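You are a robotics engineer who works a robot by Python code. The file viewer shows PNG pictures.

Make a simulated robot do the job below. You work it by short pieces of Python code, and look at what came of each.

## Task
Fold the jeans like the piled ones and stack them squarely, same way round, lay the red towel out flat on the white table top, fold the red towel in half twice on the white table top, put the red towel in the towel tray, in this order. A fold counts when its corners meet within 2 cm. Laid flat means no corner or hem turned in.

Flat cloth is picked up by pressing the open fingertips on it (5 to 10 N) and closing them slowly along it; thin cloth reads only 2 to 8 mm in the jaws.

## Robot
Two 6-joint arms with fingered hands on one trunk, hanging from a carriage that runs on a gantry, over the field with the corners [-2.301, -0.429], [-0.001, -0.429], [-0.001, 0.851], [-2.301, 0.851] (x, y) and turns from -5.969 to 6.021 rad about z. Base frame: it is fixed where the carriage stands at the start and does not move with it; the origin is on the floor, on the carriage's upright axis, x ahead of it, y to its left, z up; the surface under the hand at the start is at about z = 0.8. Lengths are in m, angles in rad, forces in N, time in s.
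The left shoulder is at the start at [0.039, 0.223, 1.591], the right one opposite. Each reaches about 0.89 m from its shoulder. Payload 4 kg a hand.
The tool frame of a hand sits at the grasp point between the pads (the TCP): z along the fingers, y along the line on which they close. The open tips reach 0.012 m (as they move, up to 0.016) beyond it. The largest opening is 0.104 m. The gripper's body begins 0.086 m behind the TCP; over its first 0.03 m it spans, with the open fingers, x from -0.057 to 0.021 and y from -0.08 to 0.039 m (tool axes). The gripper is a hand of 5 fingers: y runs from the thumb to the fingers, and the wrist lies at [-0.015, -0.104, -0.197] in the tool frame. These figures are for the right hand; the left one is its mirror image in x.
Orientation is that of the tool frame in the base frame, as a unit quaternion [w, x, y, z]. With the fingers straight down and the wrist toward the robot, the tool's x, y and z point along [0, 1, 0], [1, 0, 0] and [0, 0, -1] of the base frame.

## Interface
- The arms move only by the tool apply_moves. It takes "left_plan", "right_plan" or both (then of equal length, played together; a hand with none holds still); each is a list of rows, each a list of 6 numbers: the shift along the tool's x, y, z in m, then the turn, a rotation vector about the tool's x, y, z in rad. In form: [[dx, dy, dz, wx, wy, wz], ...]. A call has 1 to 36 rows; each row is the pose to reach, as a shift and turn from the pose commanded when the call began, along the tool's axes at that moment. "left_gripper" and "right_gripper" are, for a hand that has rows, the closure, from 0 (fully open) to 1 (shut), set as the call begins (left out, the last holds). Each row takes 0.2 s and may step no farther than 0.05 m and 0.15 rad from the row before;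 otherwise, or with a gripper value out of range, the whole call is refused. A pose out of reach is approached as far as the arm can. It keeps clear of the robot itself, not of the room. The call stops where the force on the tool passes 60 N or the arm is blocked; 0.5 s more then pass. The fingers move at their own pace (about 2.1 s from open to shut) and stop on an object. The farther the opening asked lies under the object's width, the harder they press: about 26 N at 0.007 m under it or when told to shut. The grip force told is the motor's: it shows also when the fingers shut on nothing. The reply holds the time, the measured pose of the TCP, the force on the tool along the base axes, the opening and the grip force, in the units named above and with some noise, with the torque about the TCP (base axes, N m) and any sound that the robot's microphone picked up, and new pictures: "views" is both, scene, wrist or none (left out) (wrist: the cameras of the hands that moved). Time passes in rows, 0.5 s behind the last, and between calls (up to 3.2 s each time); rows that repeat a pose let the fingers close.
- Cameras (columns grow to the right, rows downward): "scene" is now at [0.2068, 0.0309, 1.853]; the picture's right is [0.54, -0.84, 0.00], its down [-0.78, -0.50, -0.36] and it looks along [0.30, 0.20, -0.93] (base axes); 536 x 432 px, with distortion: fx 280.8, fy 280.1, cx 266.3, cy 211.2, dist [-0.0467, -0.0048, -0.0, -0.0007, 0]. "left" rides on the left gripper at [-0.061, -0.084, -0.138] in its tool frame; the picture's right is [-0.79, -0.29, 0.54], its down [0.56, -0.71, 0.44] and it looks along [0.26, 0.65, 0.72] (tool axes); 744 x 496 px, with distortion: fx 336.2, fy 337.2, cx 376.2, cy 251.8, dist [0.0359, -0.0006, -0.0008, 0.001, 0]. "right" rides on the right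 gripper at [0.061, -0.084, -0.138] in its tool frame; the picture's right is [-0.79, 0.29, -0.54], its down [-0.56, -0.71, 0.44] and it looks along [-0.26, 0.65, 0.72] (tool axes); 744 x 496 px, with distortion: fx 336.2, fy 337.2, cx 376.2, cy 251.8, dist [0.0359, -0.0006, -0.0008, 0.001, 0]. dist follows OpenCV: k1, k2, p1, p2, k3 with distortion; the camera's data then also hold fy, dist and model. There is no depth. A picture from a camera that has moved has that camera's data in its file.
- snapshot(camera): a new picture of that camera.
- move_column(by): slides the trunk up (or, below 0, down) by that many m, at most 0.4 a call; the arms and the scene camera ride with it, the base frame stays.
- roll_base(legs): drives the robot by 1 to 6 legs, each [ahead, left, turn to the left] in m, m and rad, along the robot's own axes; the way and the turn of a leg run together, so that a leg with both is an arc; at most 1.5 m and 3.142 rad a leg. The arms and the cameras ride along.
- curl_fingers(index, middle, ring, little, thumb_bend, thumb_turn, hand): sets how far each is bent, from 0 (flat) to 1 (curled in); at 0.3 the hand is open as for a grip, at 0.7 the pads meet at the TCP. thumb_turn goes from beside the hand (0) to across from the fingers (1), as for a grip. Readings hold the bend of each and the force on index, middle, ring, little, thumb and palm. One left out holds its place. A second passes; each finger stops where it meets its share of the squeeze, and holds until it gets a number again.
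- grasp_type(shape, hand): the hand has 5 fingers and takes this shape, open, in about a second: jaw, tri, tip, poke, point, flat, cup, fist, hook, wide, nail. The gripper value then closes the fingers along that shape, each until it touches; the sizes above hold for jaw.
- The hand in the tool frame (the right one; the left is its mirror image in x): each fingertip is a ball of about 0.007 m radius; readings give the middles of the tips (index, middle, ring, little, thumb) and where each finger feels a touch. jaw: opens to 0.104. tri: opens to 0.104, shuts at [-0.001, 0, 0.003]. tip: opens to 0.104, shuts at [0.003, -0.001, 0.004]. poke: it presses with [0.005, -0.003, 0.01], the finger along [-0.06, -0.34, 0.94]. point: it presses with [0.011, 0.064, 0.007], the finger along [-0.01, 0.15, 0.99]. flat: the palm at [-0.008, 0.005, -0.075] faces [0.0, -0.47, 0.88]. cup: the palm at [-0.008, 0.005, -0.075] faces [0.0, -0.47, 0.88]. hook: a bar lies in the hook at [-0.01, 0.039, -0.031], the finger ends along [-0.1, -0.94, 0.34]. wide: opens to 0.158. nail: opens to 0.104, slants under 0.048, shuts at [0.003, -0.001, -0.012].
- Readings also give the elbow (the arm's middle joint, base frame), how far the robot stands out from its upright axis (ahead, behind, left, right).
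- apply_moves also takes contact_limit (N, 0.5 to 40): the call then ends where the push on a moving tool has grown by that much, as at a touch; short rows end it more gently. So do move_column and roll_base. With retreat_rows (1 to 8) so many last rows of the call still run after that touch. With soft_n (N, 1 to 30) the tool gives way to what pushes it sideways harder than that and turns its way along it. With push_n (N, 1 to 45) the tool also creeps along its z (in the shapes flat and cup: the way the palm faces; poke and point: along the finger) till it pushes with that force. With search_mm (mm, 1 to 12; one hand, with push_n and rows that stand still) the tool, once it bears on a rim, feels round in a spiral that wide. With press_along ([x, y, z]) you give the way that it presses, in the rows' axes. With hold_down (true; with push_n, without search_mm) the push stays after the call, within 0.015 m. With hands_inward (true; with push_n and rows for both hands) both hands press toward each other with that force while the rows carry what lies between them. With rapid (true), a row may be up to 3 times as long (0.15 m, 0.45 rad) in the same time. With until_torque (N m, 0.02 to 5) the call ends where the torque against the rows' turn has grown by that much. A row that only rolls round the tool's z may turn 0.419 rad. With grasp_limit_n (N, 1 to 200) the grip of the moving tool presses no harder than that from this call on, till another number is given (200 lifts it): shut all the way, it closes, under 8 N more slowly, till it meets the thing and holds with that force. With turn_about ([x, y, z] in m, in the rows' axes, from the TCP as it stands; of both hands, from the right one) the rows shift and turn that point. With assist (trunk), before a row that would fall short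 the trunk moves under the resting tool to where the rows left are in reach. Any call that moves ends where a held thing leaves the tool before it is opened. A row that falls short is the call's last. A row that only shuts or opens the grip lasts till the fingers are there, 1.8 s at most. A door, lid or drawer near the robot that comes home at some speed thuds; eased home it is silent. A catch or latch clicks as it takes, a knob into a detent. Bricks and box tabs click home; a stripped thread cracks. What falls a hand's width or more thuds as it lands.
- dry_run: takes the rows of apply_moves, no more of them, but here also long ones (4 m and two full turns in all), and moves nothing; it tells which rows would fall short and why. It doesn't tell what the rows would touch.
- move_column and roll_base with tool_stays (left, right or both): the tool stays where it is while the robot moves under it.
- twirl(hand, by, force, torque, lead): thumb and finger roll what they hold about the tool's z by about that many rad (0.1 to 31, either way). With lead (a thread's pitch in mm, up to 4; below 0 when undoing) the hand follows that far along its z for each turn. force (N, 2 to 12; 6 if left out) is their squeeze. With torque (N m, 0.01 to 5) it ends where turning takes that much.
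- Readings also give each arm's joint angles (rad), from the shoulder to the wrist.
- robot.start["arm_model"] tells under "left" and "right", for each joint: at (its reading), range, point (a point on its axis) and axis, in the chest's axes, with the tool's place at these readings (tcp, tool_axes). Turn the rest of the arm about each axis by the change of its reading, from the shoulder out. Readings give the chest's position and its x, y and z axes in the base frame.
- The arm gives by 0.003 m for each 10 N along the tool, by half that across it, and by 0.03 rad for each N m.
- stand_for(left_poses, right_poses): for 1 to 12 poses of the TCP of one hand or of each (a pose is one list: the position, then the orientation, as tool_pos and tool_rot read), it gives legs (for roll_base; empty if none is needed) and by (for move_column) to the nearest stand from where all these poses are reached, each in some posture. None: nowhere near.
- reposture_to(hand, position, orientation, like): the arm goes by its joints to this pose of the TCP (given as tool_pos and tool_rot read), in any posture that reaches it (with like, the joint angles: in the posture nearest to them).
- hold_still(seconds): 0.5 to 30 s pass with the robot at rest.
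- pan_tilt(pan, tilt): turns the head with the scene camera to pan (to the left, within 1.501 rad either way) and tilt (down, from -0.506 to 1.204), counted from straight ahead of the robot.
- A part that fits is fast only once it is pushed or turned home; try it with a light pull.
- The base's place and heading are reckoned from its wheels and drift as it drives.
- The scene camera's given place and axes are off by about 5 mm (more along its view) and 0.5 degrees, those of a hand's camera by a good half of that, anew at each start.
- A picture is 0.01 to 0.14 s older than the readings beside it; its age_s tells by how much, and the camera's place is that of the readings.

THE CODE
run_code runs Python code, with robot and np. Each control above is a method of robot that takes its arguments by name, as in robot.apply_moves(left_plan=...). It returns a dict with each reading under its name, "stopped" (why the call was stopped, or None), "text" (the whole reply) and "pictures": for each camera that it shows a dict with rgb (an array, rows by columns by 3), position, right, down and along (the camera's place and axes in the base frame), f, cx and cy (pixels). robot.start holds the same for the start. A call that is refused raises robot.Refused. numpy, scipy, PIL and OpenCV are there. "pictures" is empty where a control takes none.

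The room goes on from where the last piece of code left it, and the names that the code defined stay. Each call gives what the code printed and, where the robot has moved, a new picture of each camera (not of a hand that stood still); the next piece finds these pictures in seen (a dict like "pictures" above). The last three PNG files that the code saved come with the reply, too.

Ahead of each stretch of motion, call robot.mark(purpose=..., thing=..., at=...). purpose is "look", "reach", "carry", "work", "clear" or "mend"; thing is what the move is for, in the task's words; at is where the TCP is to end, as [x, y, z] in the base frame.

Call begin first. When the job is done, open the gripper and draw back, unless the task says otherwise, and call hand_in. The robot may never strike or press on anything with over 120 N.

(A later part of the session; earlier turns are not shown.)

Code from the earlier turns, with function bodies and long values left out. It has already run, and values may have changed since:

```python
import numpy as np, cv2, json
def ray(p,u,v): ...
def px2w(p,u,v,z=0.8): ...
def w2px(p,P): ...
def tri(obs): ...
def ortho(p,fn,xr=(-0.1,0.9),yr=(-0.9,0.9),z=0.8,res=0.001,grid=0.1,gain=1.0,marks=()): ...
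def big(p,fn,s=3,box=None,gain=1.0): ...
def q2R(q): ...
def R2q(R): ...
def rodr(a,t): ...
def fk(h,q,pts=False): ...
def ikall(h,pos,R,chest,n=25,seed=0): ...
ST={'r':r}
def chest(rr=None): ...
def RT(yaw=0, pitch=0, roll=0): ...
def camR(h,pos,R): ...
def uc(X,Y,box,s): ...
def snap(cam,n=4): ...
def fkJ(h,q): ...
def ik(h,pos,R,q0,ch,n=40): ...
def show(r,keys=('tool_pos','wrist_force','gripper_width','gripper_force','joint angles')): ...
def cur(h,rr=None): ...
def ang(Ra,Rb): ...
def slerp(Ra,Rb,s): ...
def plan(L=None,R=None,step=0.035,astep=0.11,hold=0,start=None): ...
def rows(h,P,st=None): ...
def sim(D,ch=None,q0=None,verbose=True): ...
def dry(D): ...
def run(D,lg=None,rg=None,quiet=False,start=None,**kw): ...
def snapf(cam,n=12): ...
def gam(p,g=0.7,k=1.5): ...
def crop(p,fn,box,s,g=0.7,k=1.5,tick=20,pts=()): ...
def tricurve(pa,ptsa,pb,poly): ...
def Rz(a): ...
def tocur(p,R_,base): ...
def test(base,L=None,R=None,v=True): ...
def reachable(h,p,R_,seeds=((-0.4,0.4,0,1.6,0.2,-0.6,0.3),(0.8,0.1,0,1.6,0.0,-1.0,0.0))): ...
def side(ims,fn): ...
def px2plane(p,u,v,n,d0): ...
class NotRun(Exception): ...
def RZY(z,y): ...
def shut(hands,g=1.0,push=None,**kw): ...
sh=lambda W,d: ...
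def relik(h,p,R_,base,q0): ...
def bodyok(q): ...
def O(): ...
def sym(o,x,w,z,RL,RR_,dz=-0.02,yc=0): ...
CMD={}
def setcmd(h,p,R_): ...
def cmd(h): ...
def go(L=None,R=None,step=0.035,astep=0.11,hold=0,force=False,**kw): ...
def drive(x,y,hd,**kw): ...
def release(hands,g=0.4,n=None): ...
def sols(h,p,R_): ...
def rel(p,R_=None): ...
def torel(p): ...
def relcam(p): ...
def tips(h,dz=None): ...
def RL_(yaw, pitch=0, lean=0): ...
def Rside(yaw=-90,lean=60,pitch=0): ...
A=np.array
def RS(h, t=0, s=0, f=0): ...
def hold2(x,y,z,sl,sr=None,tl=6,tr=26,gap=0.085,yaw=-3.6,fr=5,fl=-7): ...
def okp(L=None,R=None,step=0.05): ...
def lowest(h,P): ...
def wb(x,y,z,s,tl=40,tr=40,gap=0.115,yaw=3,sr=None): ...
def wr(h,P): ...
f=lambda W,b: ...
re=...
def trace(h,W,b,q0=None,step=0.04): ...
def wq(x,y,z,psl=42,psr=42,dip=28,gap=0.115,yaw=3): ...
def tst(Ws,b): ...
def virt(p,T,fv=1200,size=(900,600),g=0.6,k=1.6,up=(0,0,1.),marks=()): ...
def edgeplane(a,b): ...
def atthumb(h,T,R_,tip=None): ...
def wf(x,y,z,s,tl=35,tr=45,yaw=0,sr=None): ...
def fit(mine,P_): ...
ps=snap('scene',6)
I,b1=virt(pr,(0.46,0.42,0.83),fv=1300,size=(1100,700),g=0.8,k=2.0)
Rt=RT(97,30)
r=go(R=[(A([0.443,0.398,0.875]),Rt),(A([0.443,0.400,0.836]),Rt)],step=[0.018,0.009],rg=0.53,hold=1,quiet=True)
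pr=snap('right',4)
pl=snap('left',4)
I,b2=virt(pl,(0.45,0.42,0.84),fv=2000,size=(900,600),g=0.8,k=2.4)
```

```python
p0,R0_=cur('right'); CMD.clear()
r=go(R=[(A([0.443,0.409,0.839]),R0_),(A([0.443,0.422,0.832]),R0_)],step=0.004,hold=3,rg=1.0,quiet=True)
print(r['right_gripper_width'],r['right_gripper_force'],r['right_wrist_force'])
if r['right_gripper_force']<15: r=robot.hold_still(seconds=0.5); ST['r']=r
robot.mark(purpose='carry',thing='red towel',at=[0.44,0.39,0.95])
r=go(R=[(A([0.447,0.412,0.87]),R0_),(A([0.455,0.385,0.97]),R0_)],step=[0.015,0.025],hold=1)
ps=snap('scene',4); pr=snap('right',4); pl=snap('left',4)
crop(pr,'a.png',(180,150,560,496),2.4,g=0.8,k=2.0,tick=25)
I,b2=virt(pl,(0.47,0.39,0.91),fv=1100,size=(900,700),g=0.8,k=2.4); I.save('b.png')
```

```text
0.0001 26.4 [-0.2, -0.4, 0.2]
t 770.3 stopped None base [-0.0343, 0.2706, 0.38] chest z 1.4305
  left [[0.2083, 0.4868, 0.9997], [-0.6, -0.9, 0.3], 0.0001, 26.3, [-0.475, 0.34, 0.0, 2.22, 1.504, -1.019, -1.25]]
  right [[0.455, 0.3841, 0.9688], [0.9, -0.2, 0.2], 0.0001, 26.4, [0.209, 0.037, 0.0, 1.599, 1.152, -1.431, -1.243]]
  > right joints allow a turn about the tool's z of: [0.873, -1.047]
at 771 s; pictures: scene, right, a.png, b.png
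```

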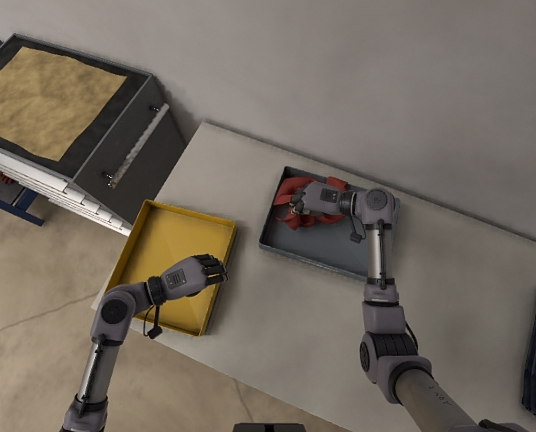

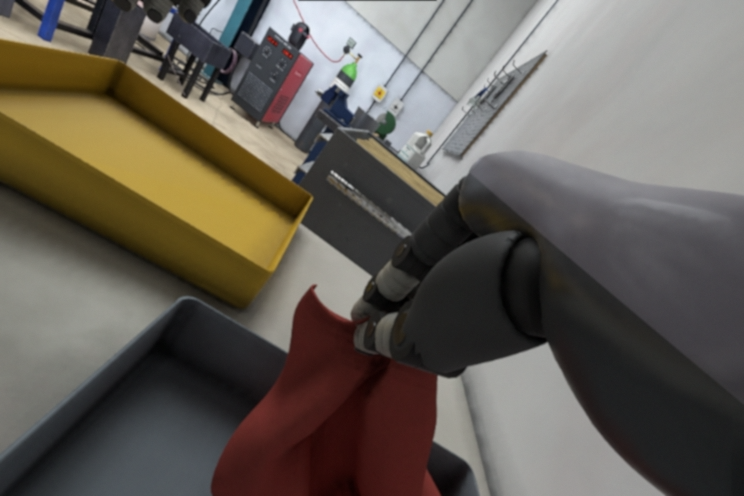

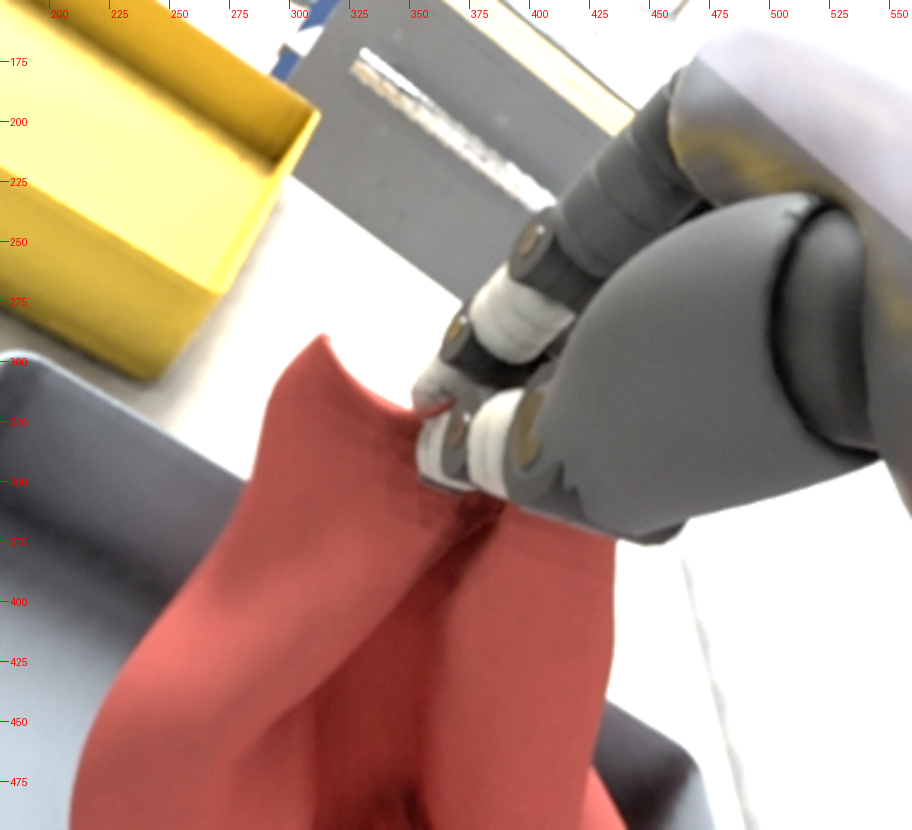

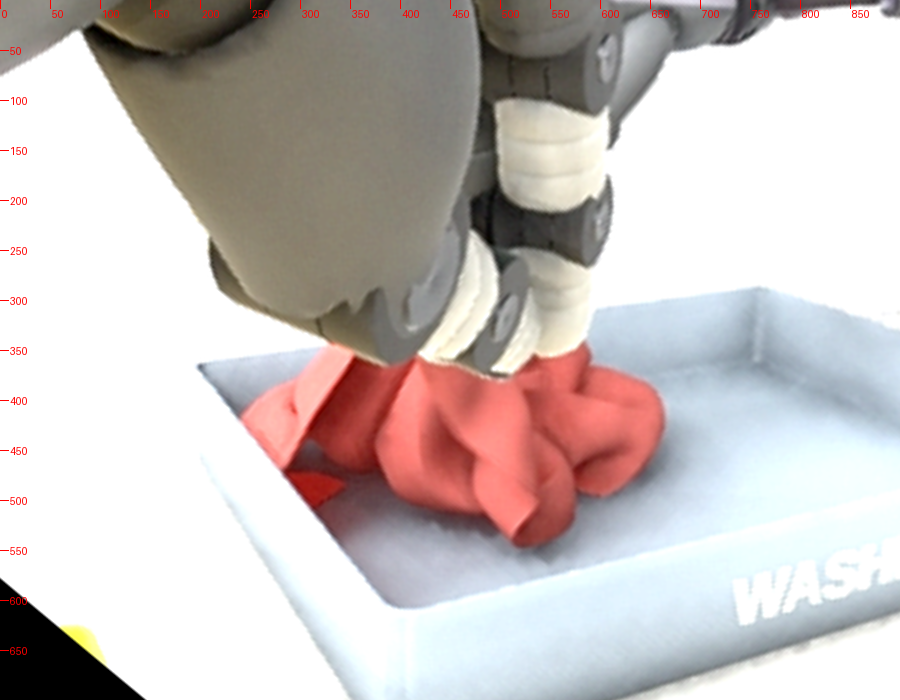

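```python
hd=ST['r']['robot x, y, heading'][2]; Hd=Rz(hd)
Rh=Hd@RS('right',35,0,0)
robot.mark(purpose='carry',thing='red towel',at=[0.48,0.35,1.5])
WR=[(A([0.475,0.36,1.08]),slerp(cur('right')[1],Rh,0.5)),(A([0.485,0.35,1.22]),Rh)]
print(okp(R=WR)[:120])
r=go(R=WR,step=0.035,quiet=True)
r=robot.move_column(by=0.30); show(r)
ps=snap('scene',4); pr=snap('right',4); pl=snap('left',4)
crop(ps,'a.png',(160,80,420,340),3.4,g=0.8,k=2.0,tick=20)
side([crop(pl,None,(0,0,744,496),1,g=0.8,k=2.2,tick=50),crop(pr,None,(0,0,744,496),1,g=0.8,k=2,tick=50)],'b.png')
```

```text
every row is in reach
t 776.9 stopped None base [-0.0343, 0.2706, 0.38] chest z 1.6268
  left [[0.2077, 0.487, 1.1974], [0.7, 0.1, 0.3], 0.0001, 26.0, [-0.475, 0.34, 0.0, 2.222, 1.504, -1.019, -1.248]]
  right [[0.4848, 0.3488, 1.417], [0.4, -0.7, -2.5], 0.0001, 25.9, [0.279, 0.122, 0.0, 2.234, 0.808, -1.529, 0.784]]
  > right hand out of reach, approached as far as the arm can: row 1
at 777 s; pictures: scene, right, left, a.png, b.png
```

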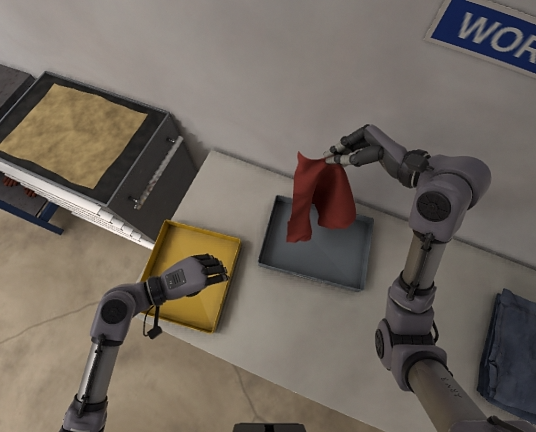

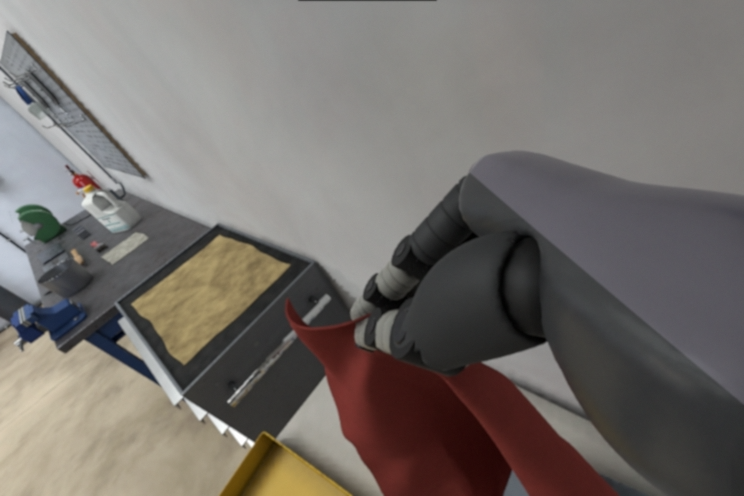

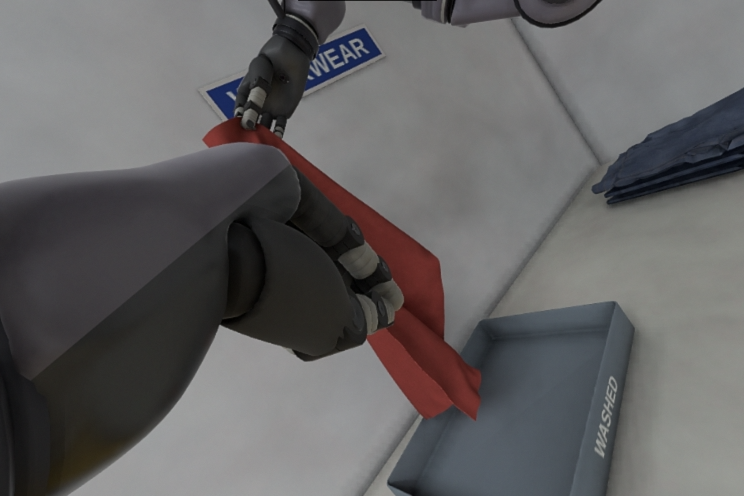

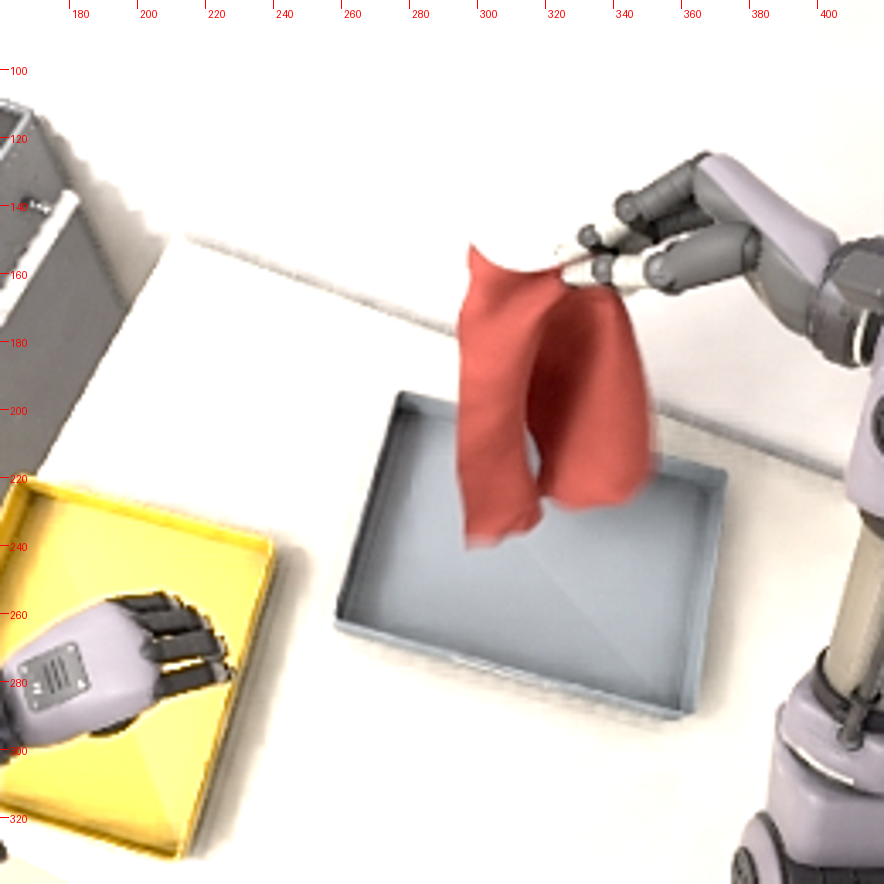

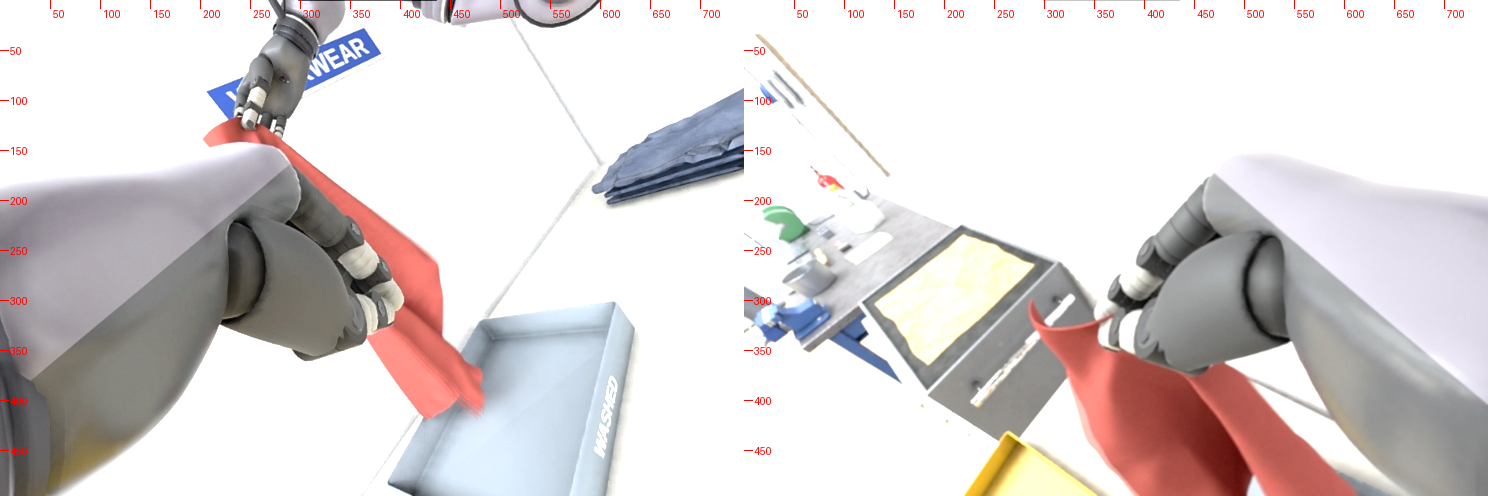

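```python
r=robot.hold_still(seconds=2.0); ST['r']=r; print(r['right_wrist_force'])
ps=snap('scene',2); pr=snap('right',2); pl=snap('left',2)
crop(ps,'a.png',(270,130,380,260),7,g=0.8,k=2.0,tick=10)
I,b2=virt(pl,(0.49,0.35,1.16),fv=620,size=(700,900),g=0.8,k=2.2); I.save('b.png')
crop(pl,'c.png',(340,220,520,440),4.4,g=0.8,k=2.2,tick=20)
```

```text
[1.1, 1.1, -1.6]
at 783 s; pictures: scene, a.png, b.png, c.png
```

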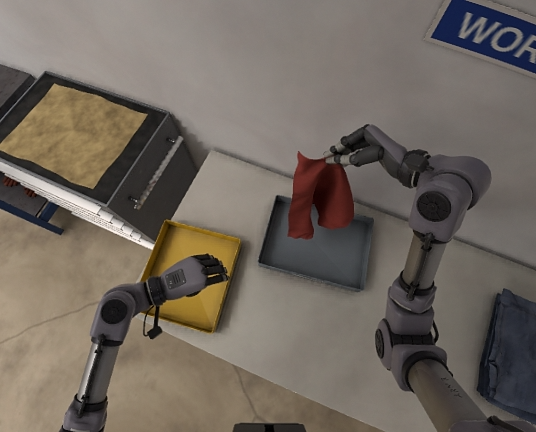

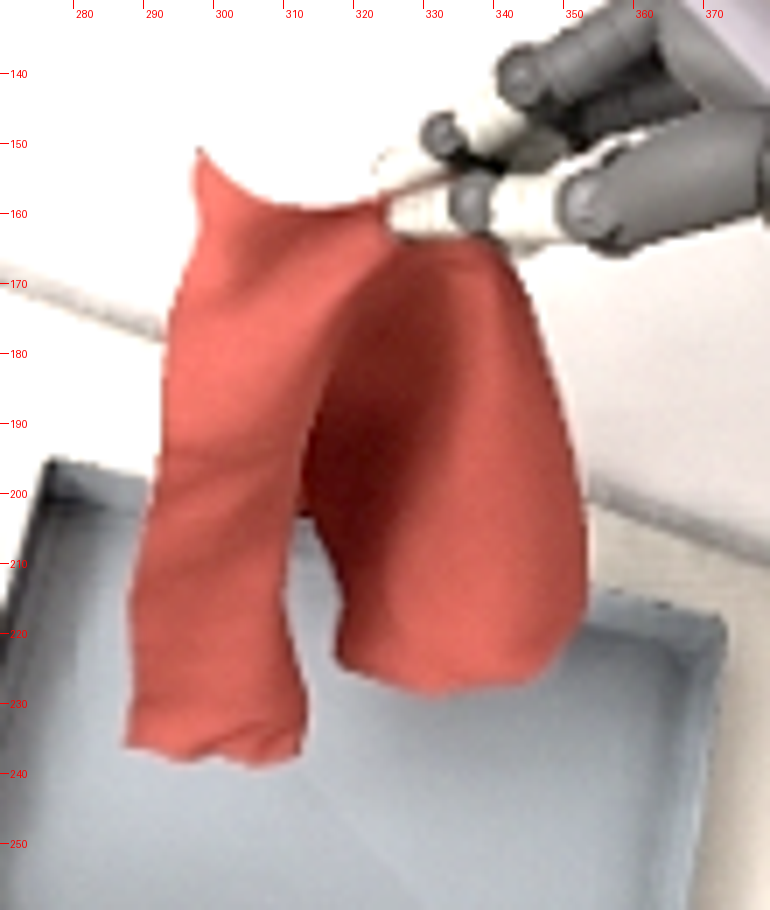

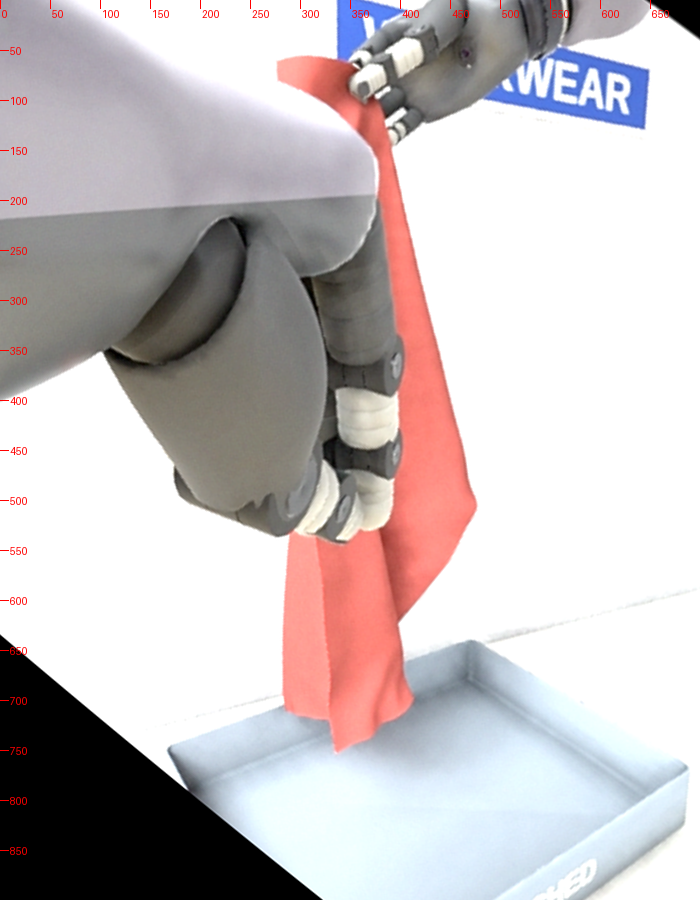

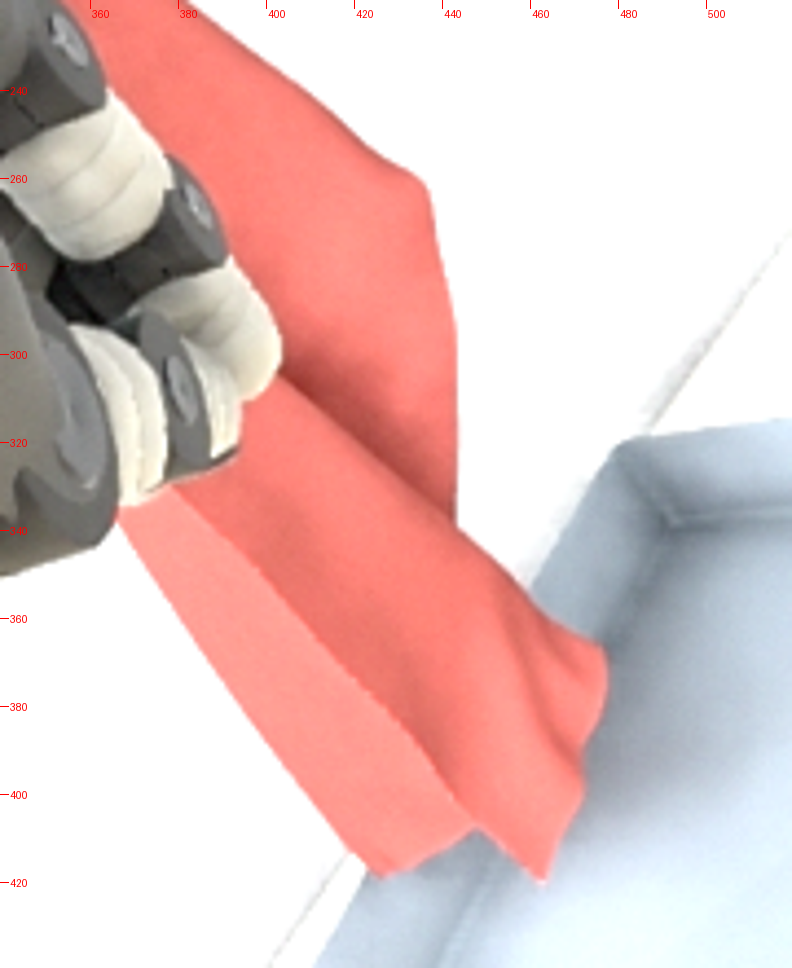

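```python
pR=cur('right')[0]
Ac=tri([(ps,298,150.7),(pr,288,301)]); print('A',Ac,'from TCP',np.linalg.norm(Ac[0]-pR).round(3))
Bc=tri([(ps,287.3,236.3),(pl,462,420)]); print('B',Bc,np.linalg.norm(Bc[0]-Ac[0]).round(3),np.linalg.norm(Bc[0]-pR).round(3))
print('lobe1',tri([(ps,312.5,237),(pl,477,370)]))
for q in ((346,226),(353,215),(335,228)): print('lobe2',q,tri([(ps,*q),(pl,436,261)]))
for q in ((317.5,224),(305,205),(295,215),(300,225)): print('C?',q,tri([(ps,*q),(pl,426,419)]))
print(pl['position'],ps['position'])
```

```text
A (array([0.475, 0.409, 1.418]), [0.0028015892876834202, 0.002801589287683631]) from TCP 0.061
B (array([0.449, 0.384, 0.934]), [0.001970385571130986, 0.0019703855711310806]) 0.486 0.486
lobe1 (array([0.478, 0.301, 0.935]), [0.002837678507403173, 0.002837678507403079])
lobe2 (346, 226) (array([0.493, 0.227, 1.101]), [0.002880673709369592, 0.0028806737093697195])
lobe2 (353, 215) (array([0.532, 0.209, 1.091]), [0.012046735977047203, 0.012046735977047444])
lobe2 (335, 228) (array([0.467, 0.253, 1.112]), [0.008174910828718778, 0.00817491082871876])
C? (317.5, 224) (array([0.57 , 0.337, 0.881]), [0.04195579810389896, 0.04195579810389883])
C? (305, 205) (array([0.616, 0.367, 0.864]), [0.0012446304559653322, 0.0012446304559653259])
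C? (295, 215) (array([0.544, 0.389, 0.913]), [0.0004966987503393864, 0.000496698750339302])
C? (300, 225) (array([0.52 , 0.377, 0.921]), [0.020178693682341497, 0.020178693682341525])
[0.055 0.551 1.249] [0.167 0.352 1.888]
at 783 s; pictures: none, as the robot has not moved
```

```python
print('A rel',torel(Ac[0]).round(3),'TCP rel',torel(pR).round(3))
for zz in (-0.11,-0.16):
  for yr,tr,tl in ((-0.02,35,55),(-0.02,30,60),(0.0,30,65),(-0.02,35,45)):
    PR=rel((0.52,yr,zz),RS('right',tr,0,0)); PL=rel((0.522,yr+0.04,zz-0.01),RS('left',tl,0,0)); PL0=rel((0.50,yr+0.14,zz+0.04),RS('left',tl,0,0))
    D=plan([PL0,PL],[PR,PR],step=0.05,astep=0.15); d=dry(D).split('\n')
    print(zz,yr,tr,tl,len(D['left']),[re.sub(r'(\d+), (?:\d+, )+(\d+)',r'\1..\2',l)[:110] for l in d if 'short' in l or 'every' in l])
```

```text
A rel [ 0.524 -0.063 -0.209] TCP rel [ 0.51  -0.123 -0.209]
-0.11 -0.02 35 55 11 ['left hand would fall short: row 4..11 (row 4: joint 3 at its end (1 is at the shoulder); short by 0.032 m and ', "right hand would fall short: row 6..11 (row 6: the arm would meet the robot's body; short by 0.006 m and 0.0 r"]
-0.11 -0.02 30 60 11 ['left hand would fall short: row 4..11 (row 4: joint 3 at its end (1 is at the shoulder); short by 0.044 m and ', "right hand would fall short: row 7..11 (row 7: the arm would meet the robot's body; short by 0.014 m and 0.0 r"]
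-0.11 0.0 30 65 11 ['left hand would fall short: row 3..11 (row 3: joint 3 at its end (1 is at the shoulder); short by 0.006 m and ', "right hand would fall short: row 6..11 (row 6: the arm would meet the robot's body; short by 0.02 m and 0.017 "]
-0.11 -0.02 35 45 11 ['left hand would fall short: row 5..11 (row 5: joint 3 at its end (1 is at the shoulder); short by 0.035 m and ', "right hand would fall short: row 6..11 (row 6: the arm would meet the robot's body; short by 0.006 m and 0.0 r"]
-0.16 -0.02 35 55 11 ['left hand would fall short: row 8..11 (row 8: joint 5 at its end (1 is at the shoulder); short by 0.022 m and ', "right hand would fall short: row 6..11 (row 6: the arm would meet the robot's body; short by 0.011 m and 0.0 r"]
-0.16 -0.02 30 60 11 ['left hand would fall short: row 5..11 (row 5: joint 3 at its end (1 is at the shoulder); short by 0.031 m and ', "right hand would fall short: row 6..11 (row 6: the arm would meet the robot's body; short by 0.004 m and 0.0 r"]
-0.16 0.0 30 65 11 ['left hand would fall short: row 4..11 (row 4: joint 3 at its end (1 is at the shoulder); short by 0.011 m and ', "right hand would fall short: row 5..11 (row 5: the arm would meet the robot's body; short by 0.006 m and 0.0 r"]
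-0.16 -0.02 35 45 11 ["left hand would fall short: row 10, 11 (row 10: the arm would meet the robot's body; short by 0.014 m and 0.0 ", "right hand would fall short: row 6..11 (row 6: the arm would meet the robot's body; short by 0.01 m and 0.0 ra"]
at 783 s; pictures: scene
```

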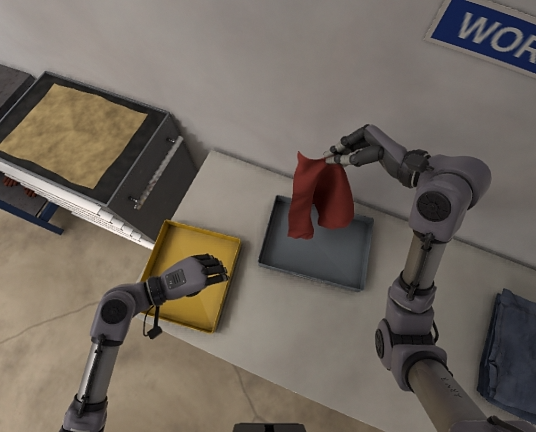

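```python
for xx in (0.53,0.59):
 for zz in (-0.21,-0.28):
  for yr,tr,tl,s in ((-0.03,10,40,0),(-0.02,10,45,-15),(-0.01,5,55,-15)):
    PR=rel((xx,yr,zz),RS('right',tr,s,0)); PL=rel((xx,yr+0.04,zz+0.005),RS('left',tl,s,0)); PL0=rel((xx-0.02,yr+0.14,zz+0.04),RS('left',tl,s,0))
    D=plan([PL0,PL],[PR,PR],step=0.05,astep=0.15); d=dry(D).split('\n')
    print(xx,zz,yr,tr,tl,s,len(D['left']),[re.sub(r'(\d+), (?:\d+, )+(\d+)',r'\1..\2',l)[:100] for l in d if 'short' in l or 'every' in l])
```

```text
0.53 -0.21 -0.03 10 40 0 11 ["left hand would fall short: row 10, 11 (row 10: the arm would meet the robot's body; short by 0.014 "]
0.53 -0.21 -0.02 10 45 -15 10 ["left hand would fall short: row 9, 10 (row 9: the arm would meet the robot's body; short by 0.031 m "]
0.53 -0.21 -0.01 5 55 -15 10 ["left hand would fall short: row 8..10 (row 8: the arm would meet the robot's body; short by 0.007 m "]
0.53 -0.28 -0.03 10 40 0 11 ["left hand would fall short: row 10, 11 (row 10: the arm would meet the robot's body; short by 0.019 "]
0.53 -0.28 -0.02 10 45 -15 10 ["left hand would fall short: row 9, 10 (row 9: the arm would meet the robot's body; short by 0.025 m "]
0.53 -0.28 -0.01 5 55 -15 10 ["left hand would fall short: row 8..10 (row 8: the arm would meet the robot's body; short by 0.005 m "]
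0.59 -0.21 -0.03 10 40 0 11 ["left hand would fall short: row 11 (row 11: the arm would meet the robot's body; short by 0.032 m an"]
0.59 -0.21 -0.02 10 45 -15 10 ["left hand would fall short: row 9, 10 (row 9: the arm would meet the robot's body; short by 0.006 m "]
0.59 -0.21 -0.01 5 55 -15 10 ["left hand would fall short: row 9, 10 (row 9: the arm would meet the robot's body; short by 0.024 m "]
0.59 -0.28 -0.03 10 40 0 11 ["left hand would fall short: row 11 (row 11: the arm would meet the robot's body; short by 0.04 m and"]
0.59 -0.28 -0.02 10 45 -15 10 ["left hand would fall short: row 9, 10 (row 9: the arm would meet the robot's body; short by 0.01 m a"]
0.59 -0.28 -0.01 5 55 -15 10 ["left hand would fall short: row 9, 10 (row 9: the arm would meet the robot's body; short by 0.034 m "]
at 783 s; pictures: scene
```

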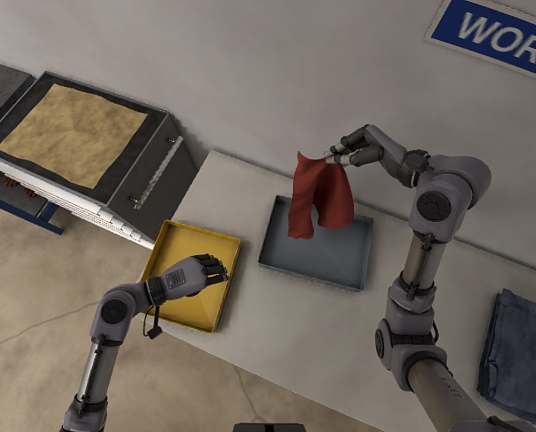

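```python
for xx,zz in ((0.55,-0.25),):
  for yr,tr,tl,s in ((-0.02,10,40,0),(0.0,0,40,0),(-0.02,10,20,0),(-0.02,10,0,0)):
   for gap in (0.05,0.06,0.07,0.09):
    PR=rel((xx,yr,zz),RS('right',tr,s,0)); PL=rel((xx,yr+gap,zz+0.005),RS('left',tl,s,0)); PL0=rel((xx-0.02,yr+0.16,zz+0.04),RS('left',tl,s,0))
    D=plan([PL0,PL],[PR,PR],step=0.05,astep=0.15); d=dry(D).split('\n')
    print(yr,tr,tl,gap,len(D['left']),[re.sub(r'(\d+), (?:\d+, )+(\d+)',r'\1..\2',l)[:100] for l in d if 'short' in l or 'every' in l])
```

```text
-0.02 10 40 0.05 12 ["left hand would fall short: row 12 (row 12: the arm would meet the robot's body; short by 0.036 m an"]
-0.02 10 40 0.06 11 ["left hand would fall short: row 11 (row 11: the arm would meet the robot's body; short by 0.026 m an"]
-0.02 10 40 0.07 11 ["left hand would fall short: row 11 (row 11: the arm would meet the robot's body; short by 0.015 m an"]
-0.02 10 40 0.09 11 ['every row is in reach']
0.0 0 40 0.05 12 ["left hand would fall short: row 12 (row 12: the arm would meet the robot's body; short by 0.014 m an"]
0.0 0 40 0.06 11 ["left hand would fall short: row 11 (row 11: the arm would meet the robot's body; short by 0.003 m an"]
0.0 0 40 0.07 11 ['every row is in reach']
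0.0 0 40 0.09 11 ['every row is in reach']
-0.02 10 20 0.05 12 ['every row is in reach']
-0.02 10 20 0.06 12 ['every row is in reach']
-0.02 10 20 0.07 12 ['every row is in reach']
-0.02 10 20 0.09 12 ['every row is in reach']
-0.02 10 0 0.05 14 ['every row is in reach']
-0.02 10 0 0.06 13 ['every row is in reach']
-0.02 10 0 0.07 13 ['every row is in reach']
-0.02 10 0 0.09 13 ['every row is in reach']
at 783 s; pictures: scene
```

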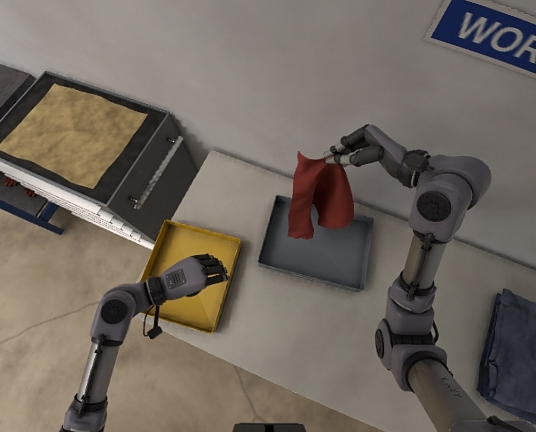

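```python
robot.mark(purpose='carry',thing='red towel',at=[0.18,-0.17,1.28])
CMD.clear()
WR=[rel((0.52,-0.10,-0.16),RS('right',22,0,0))]; WL=[rel((0.44,0.16,-0.34),RS('left',45,-10,0))]
r=go(L=WL,R=WR,step=0.03,lg=0.45,quiet=True)
r=drive(-0.34,-0.17,0.0)
WR=[rel((0.52,0.0,-0.345),RS('right',10,0,0))]; WL=[rel((0.515,0.135,-0.30),RS('left',48,0,0))]
r=go(L=WL,R=WR,step=0.025,hold=3)
ps=snap('scene',2); pr=snap('right',2); pl=snap('left',2)
crop(ps,'a.png',(190,130,350,290),5.5,g=0.8,k=2.0,tick=10)
side([crop(pl,None,(200,150,700,496),1.5,g=0.8,k=2.2,tick=25),crop(pr,None,(60,150,560,496),1.5,g=0.8,k=2,tick=25)],'b.png')
```

```text
t 791.8 stopped None base [-0.335, -0.1706, 0.009] chest z 1.6274
  left [[0.1782, -0.0307, 1.3256], [-0.9, 0.1, -0.7], 0.0544, 0.2, [0.218, 0.009, 0.0, 2.11, 0.567, -1.541, 0.48]]
  right [[0.1822, -0.1652, 1.2799], [-0.5, 0.3, 0.3], 0.0001, 25.8, [0.075, -0.166, 0.0, 1.808, 1.037, -1.054, 0.337]]
  > left joints allow a turn about the tool's z of: [2.094, -0.524]
  > right joints allow a turn about the tool's z of: [0.0, -1.92]
at 792 s; pictures: scene, right, left, a.png, b.png
```

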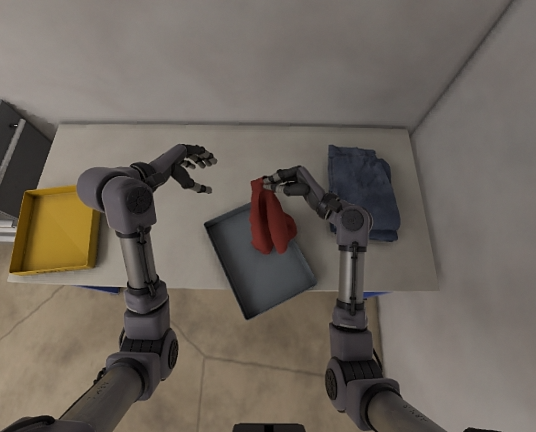

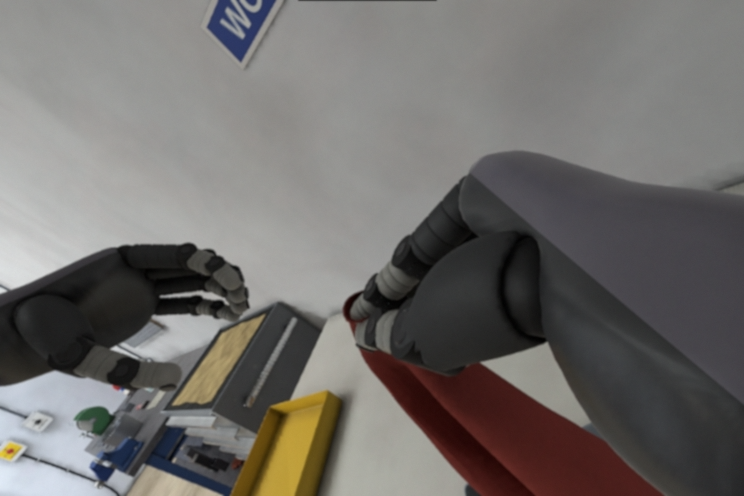

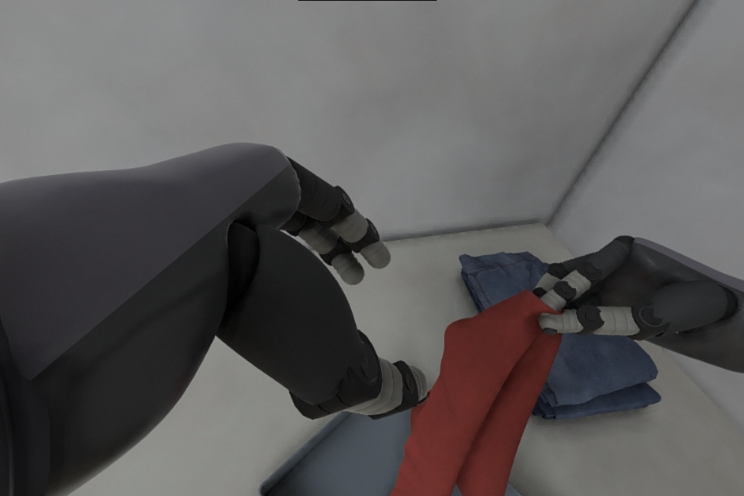

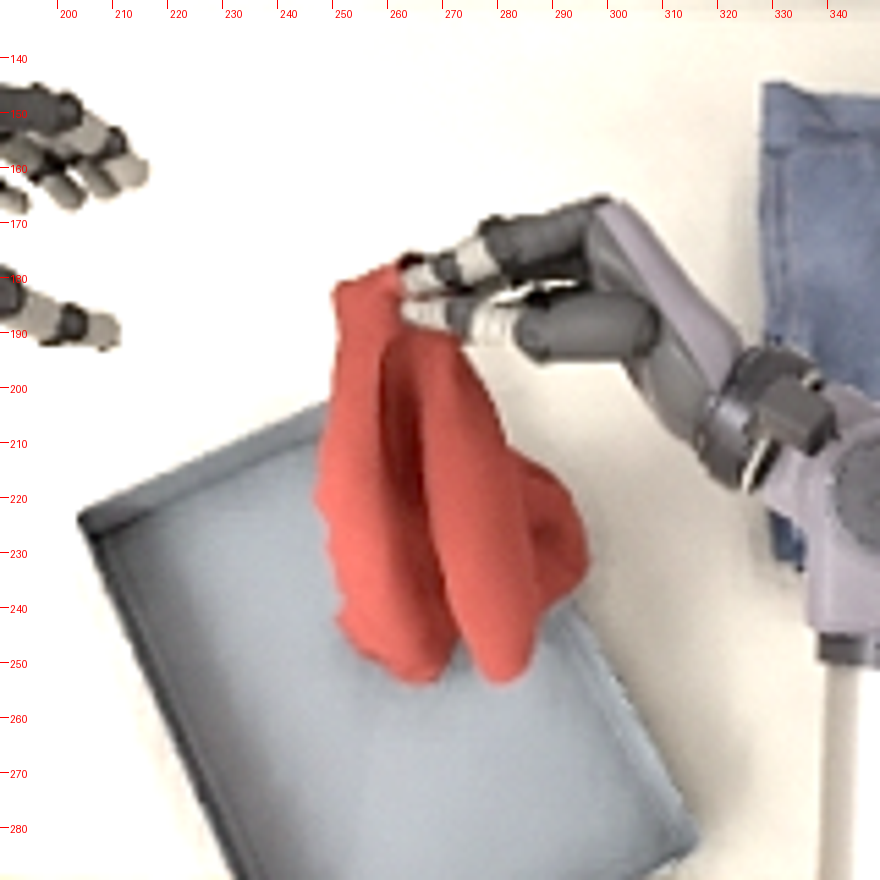

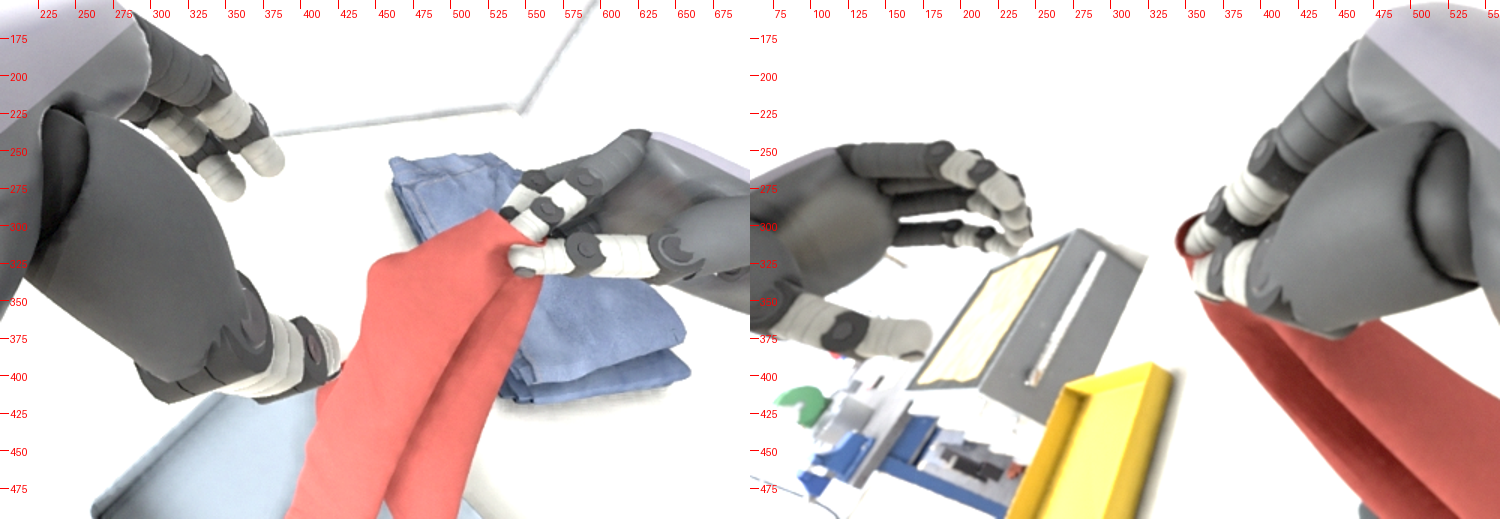

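```python
ps=snap('scene',8); pl=snap('left',6); pr=snap('right',6)
crop(ps,'a.png',(190,165,340,330),6,g=0.8,k=2.0,tick=10)
ortho(gam(ps,0.7,1.7),'b.png',(-0.25,0.75),(-0.75,0.6),0.865,0.0012,0.1)
print(ST['r']['right_wrist_force'],ps['position'])
for q in ((204,223),(247,320),(316.5,283),(250,202)): print(q,px2w(ps,*q,0.865).round(3))
```

```text
[-0.5, 0.3, 0.3] [-0.119 -0.169  1.888]
(204, 223) [0.227 0.073 0.865]
(247, 320) [-0.123 -0.103  0.865]
(316.5, 283) [ 0.003 -0.347  0.865]
(250, 202) [ 0.316 -0.102  0.865]
at 794 s; pictures: a.png, b.png
```

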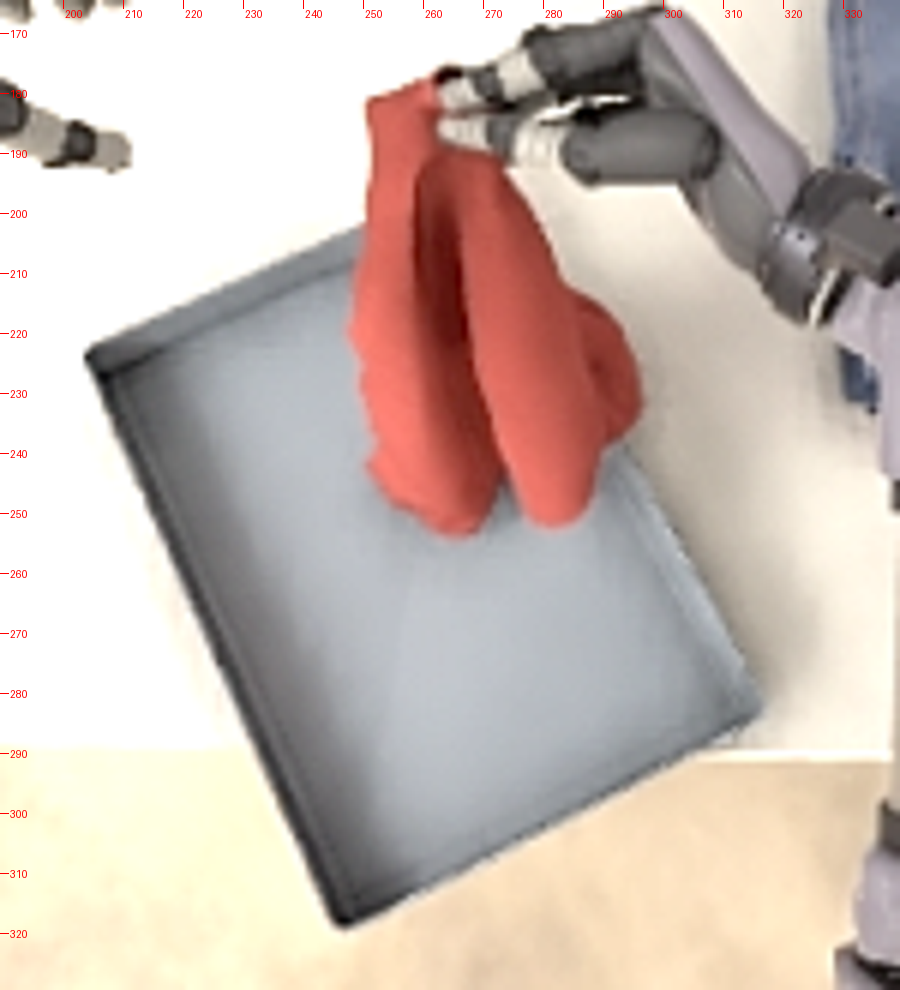

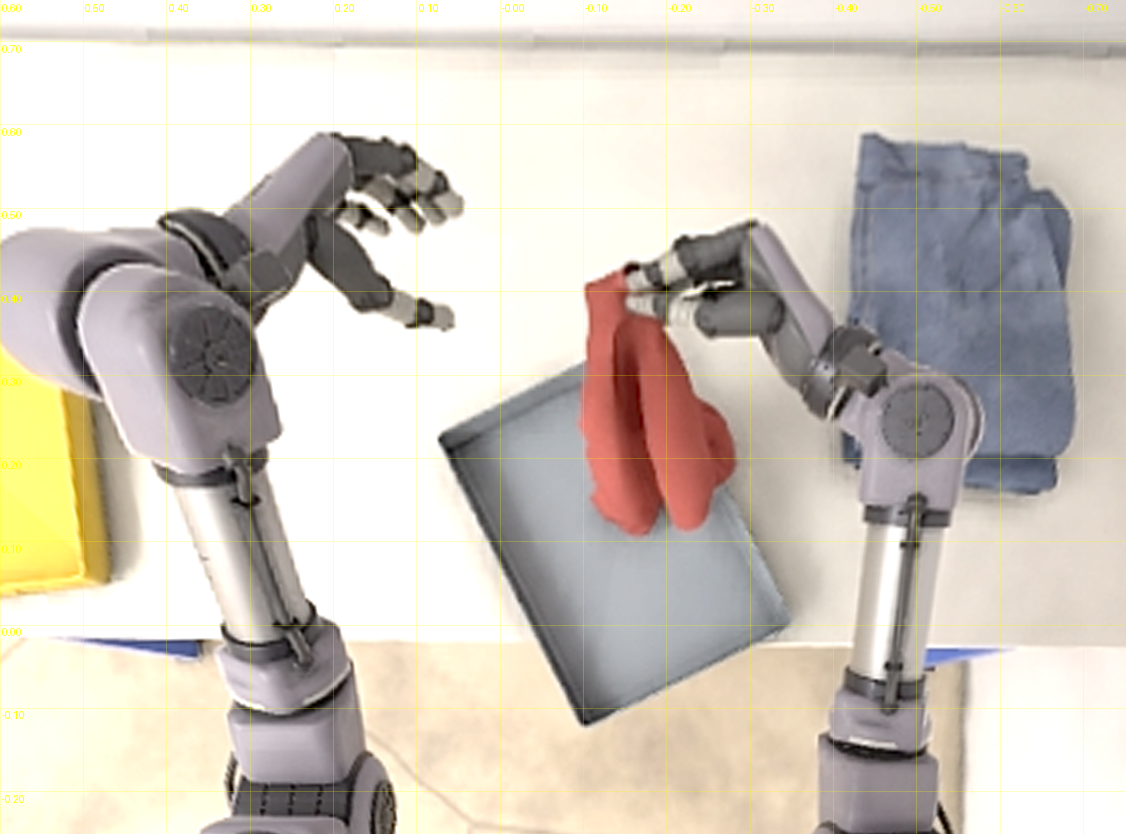

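```python
crop(pl,'a.png',(380,260,620,496),4,g=0.9,k=2.6,tick=10)
crop(ps,'b.png',(236,168,296,218),14,g=0.9,k=2.2,tick=5)
print('peak',tri([(pl,527,291),(ps,262,177)]),'corner',tri([(pl,448,326),(ps,250.5,181.5)]))
print(cur('right')[0],np.round(tips('right'),3))
```

```text
peak (array([ 0.203, -0.157,  1.286]), [0.0007270722744676434, 0.0007270722744676214]) corner (array([ 0.227, -0.124,  1.214]), [0.0003334931204718396, 0.00033349312047178725])
[ 0.182 -0.165  1.28 ] [[ 0.185 -0.16   1.285]
 [ 0.185 -0.163  1.268]
 [ 0.182 -0.169  1.254]
 [ 0.184 -0.185  1.24 ]
 [ 0.177 -0.163  1.278]]
at 794 s; pictures: a.png, b.png
```

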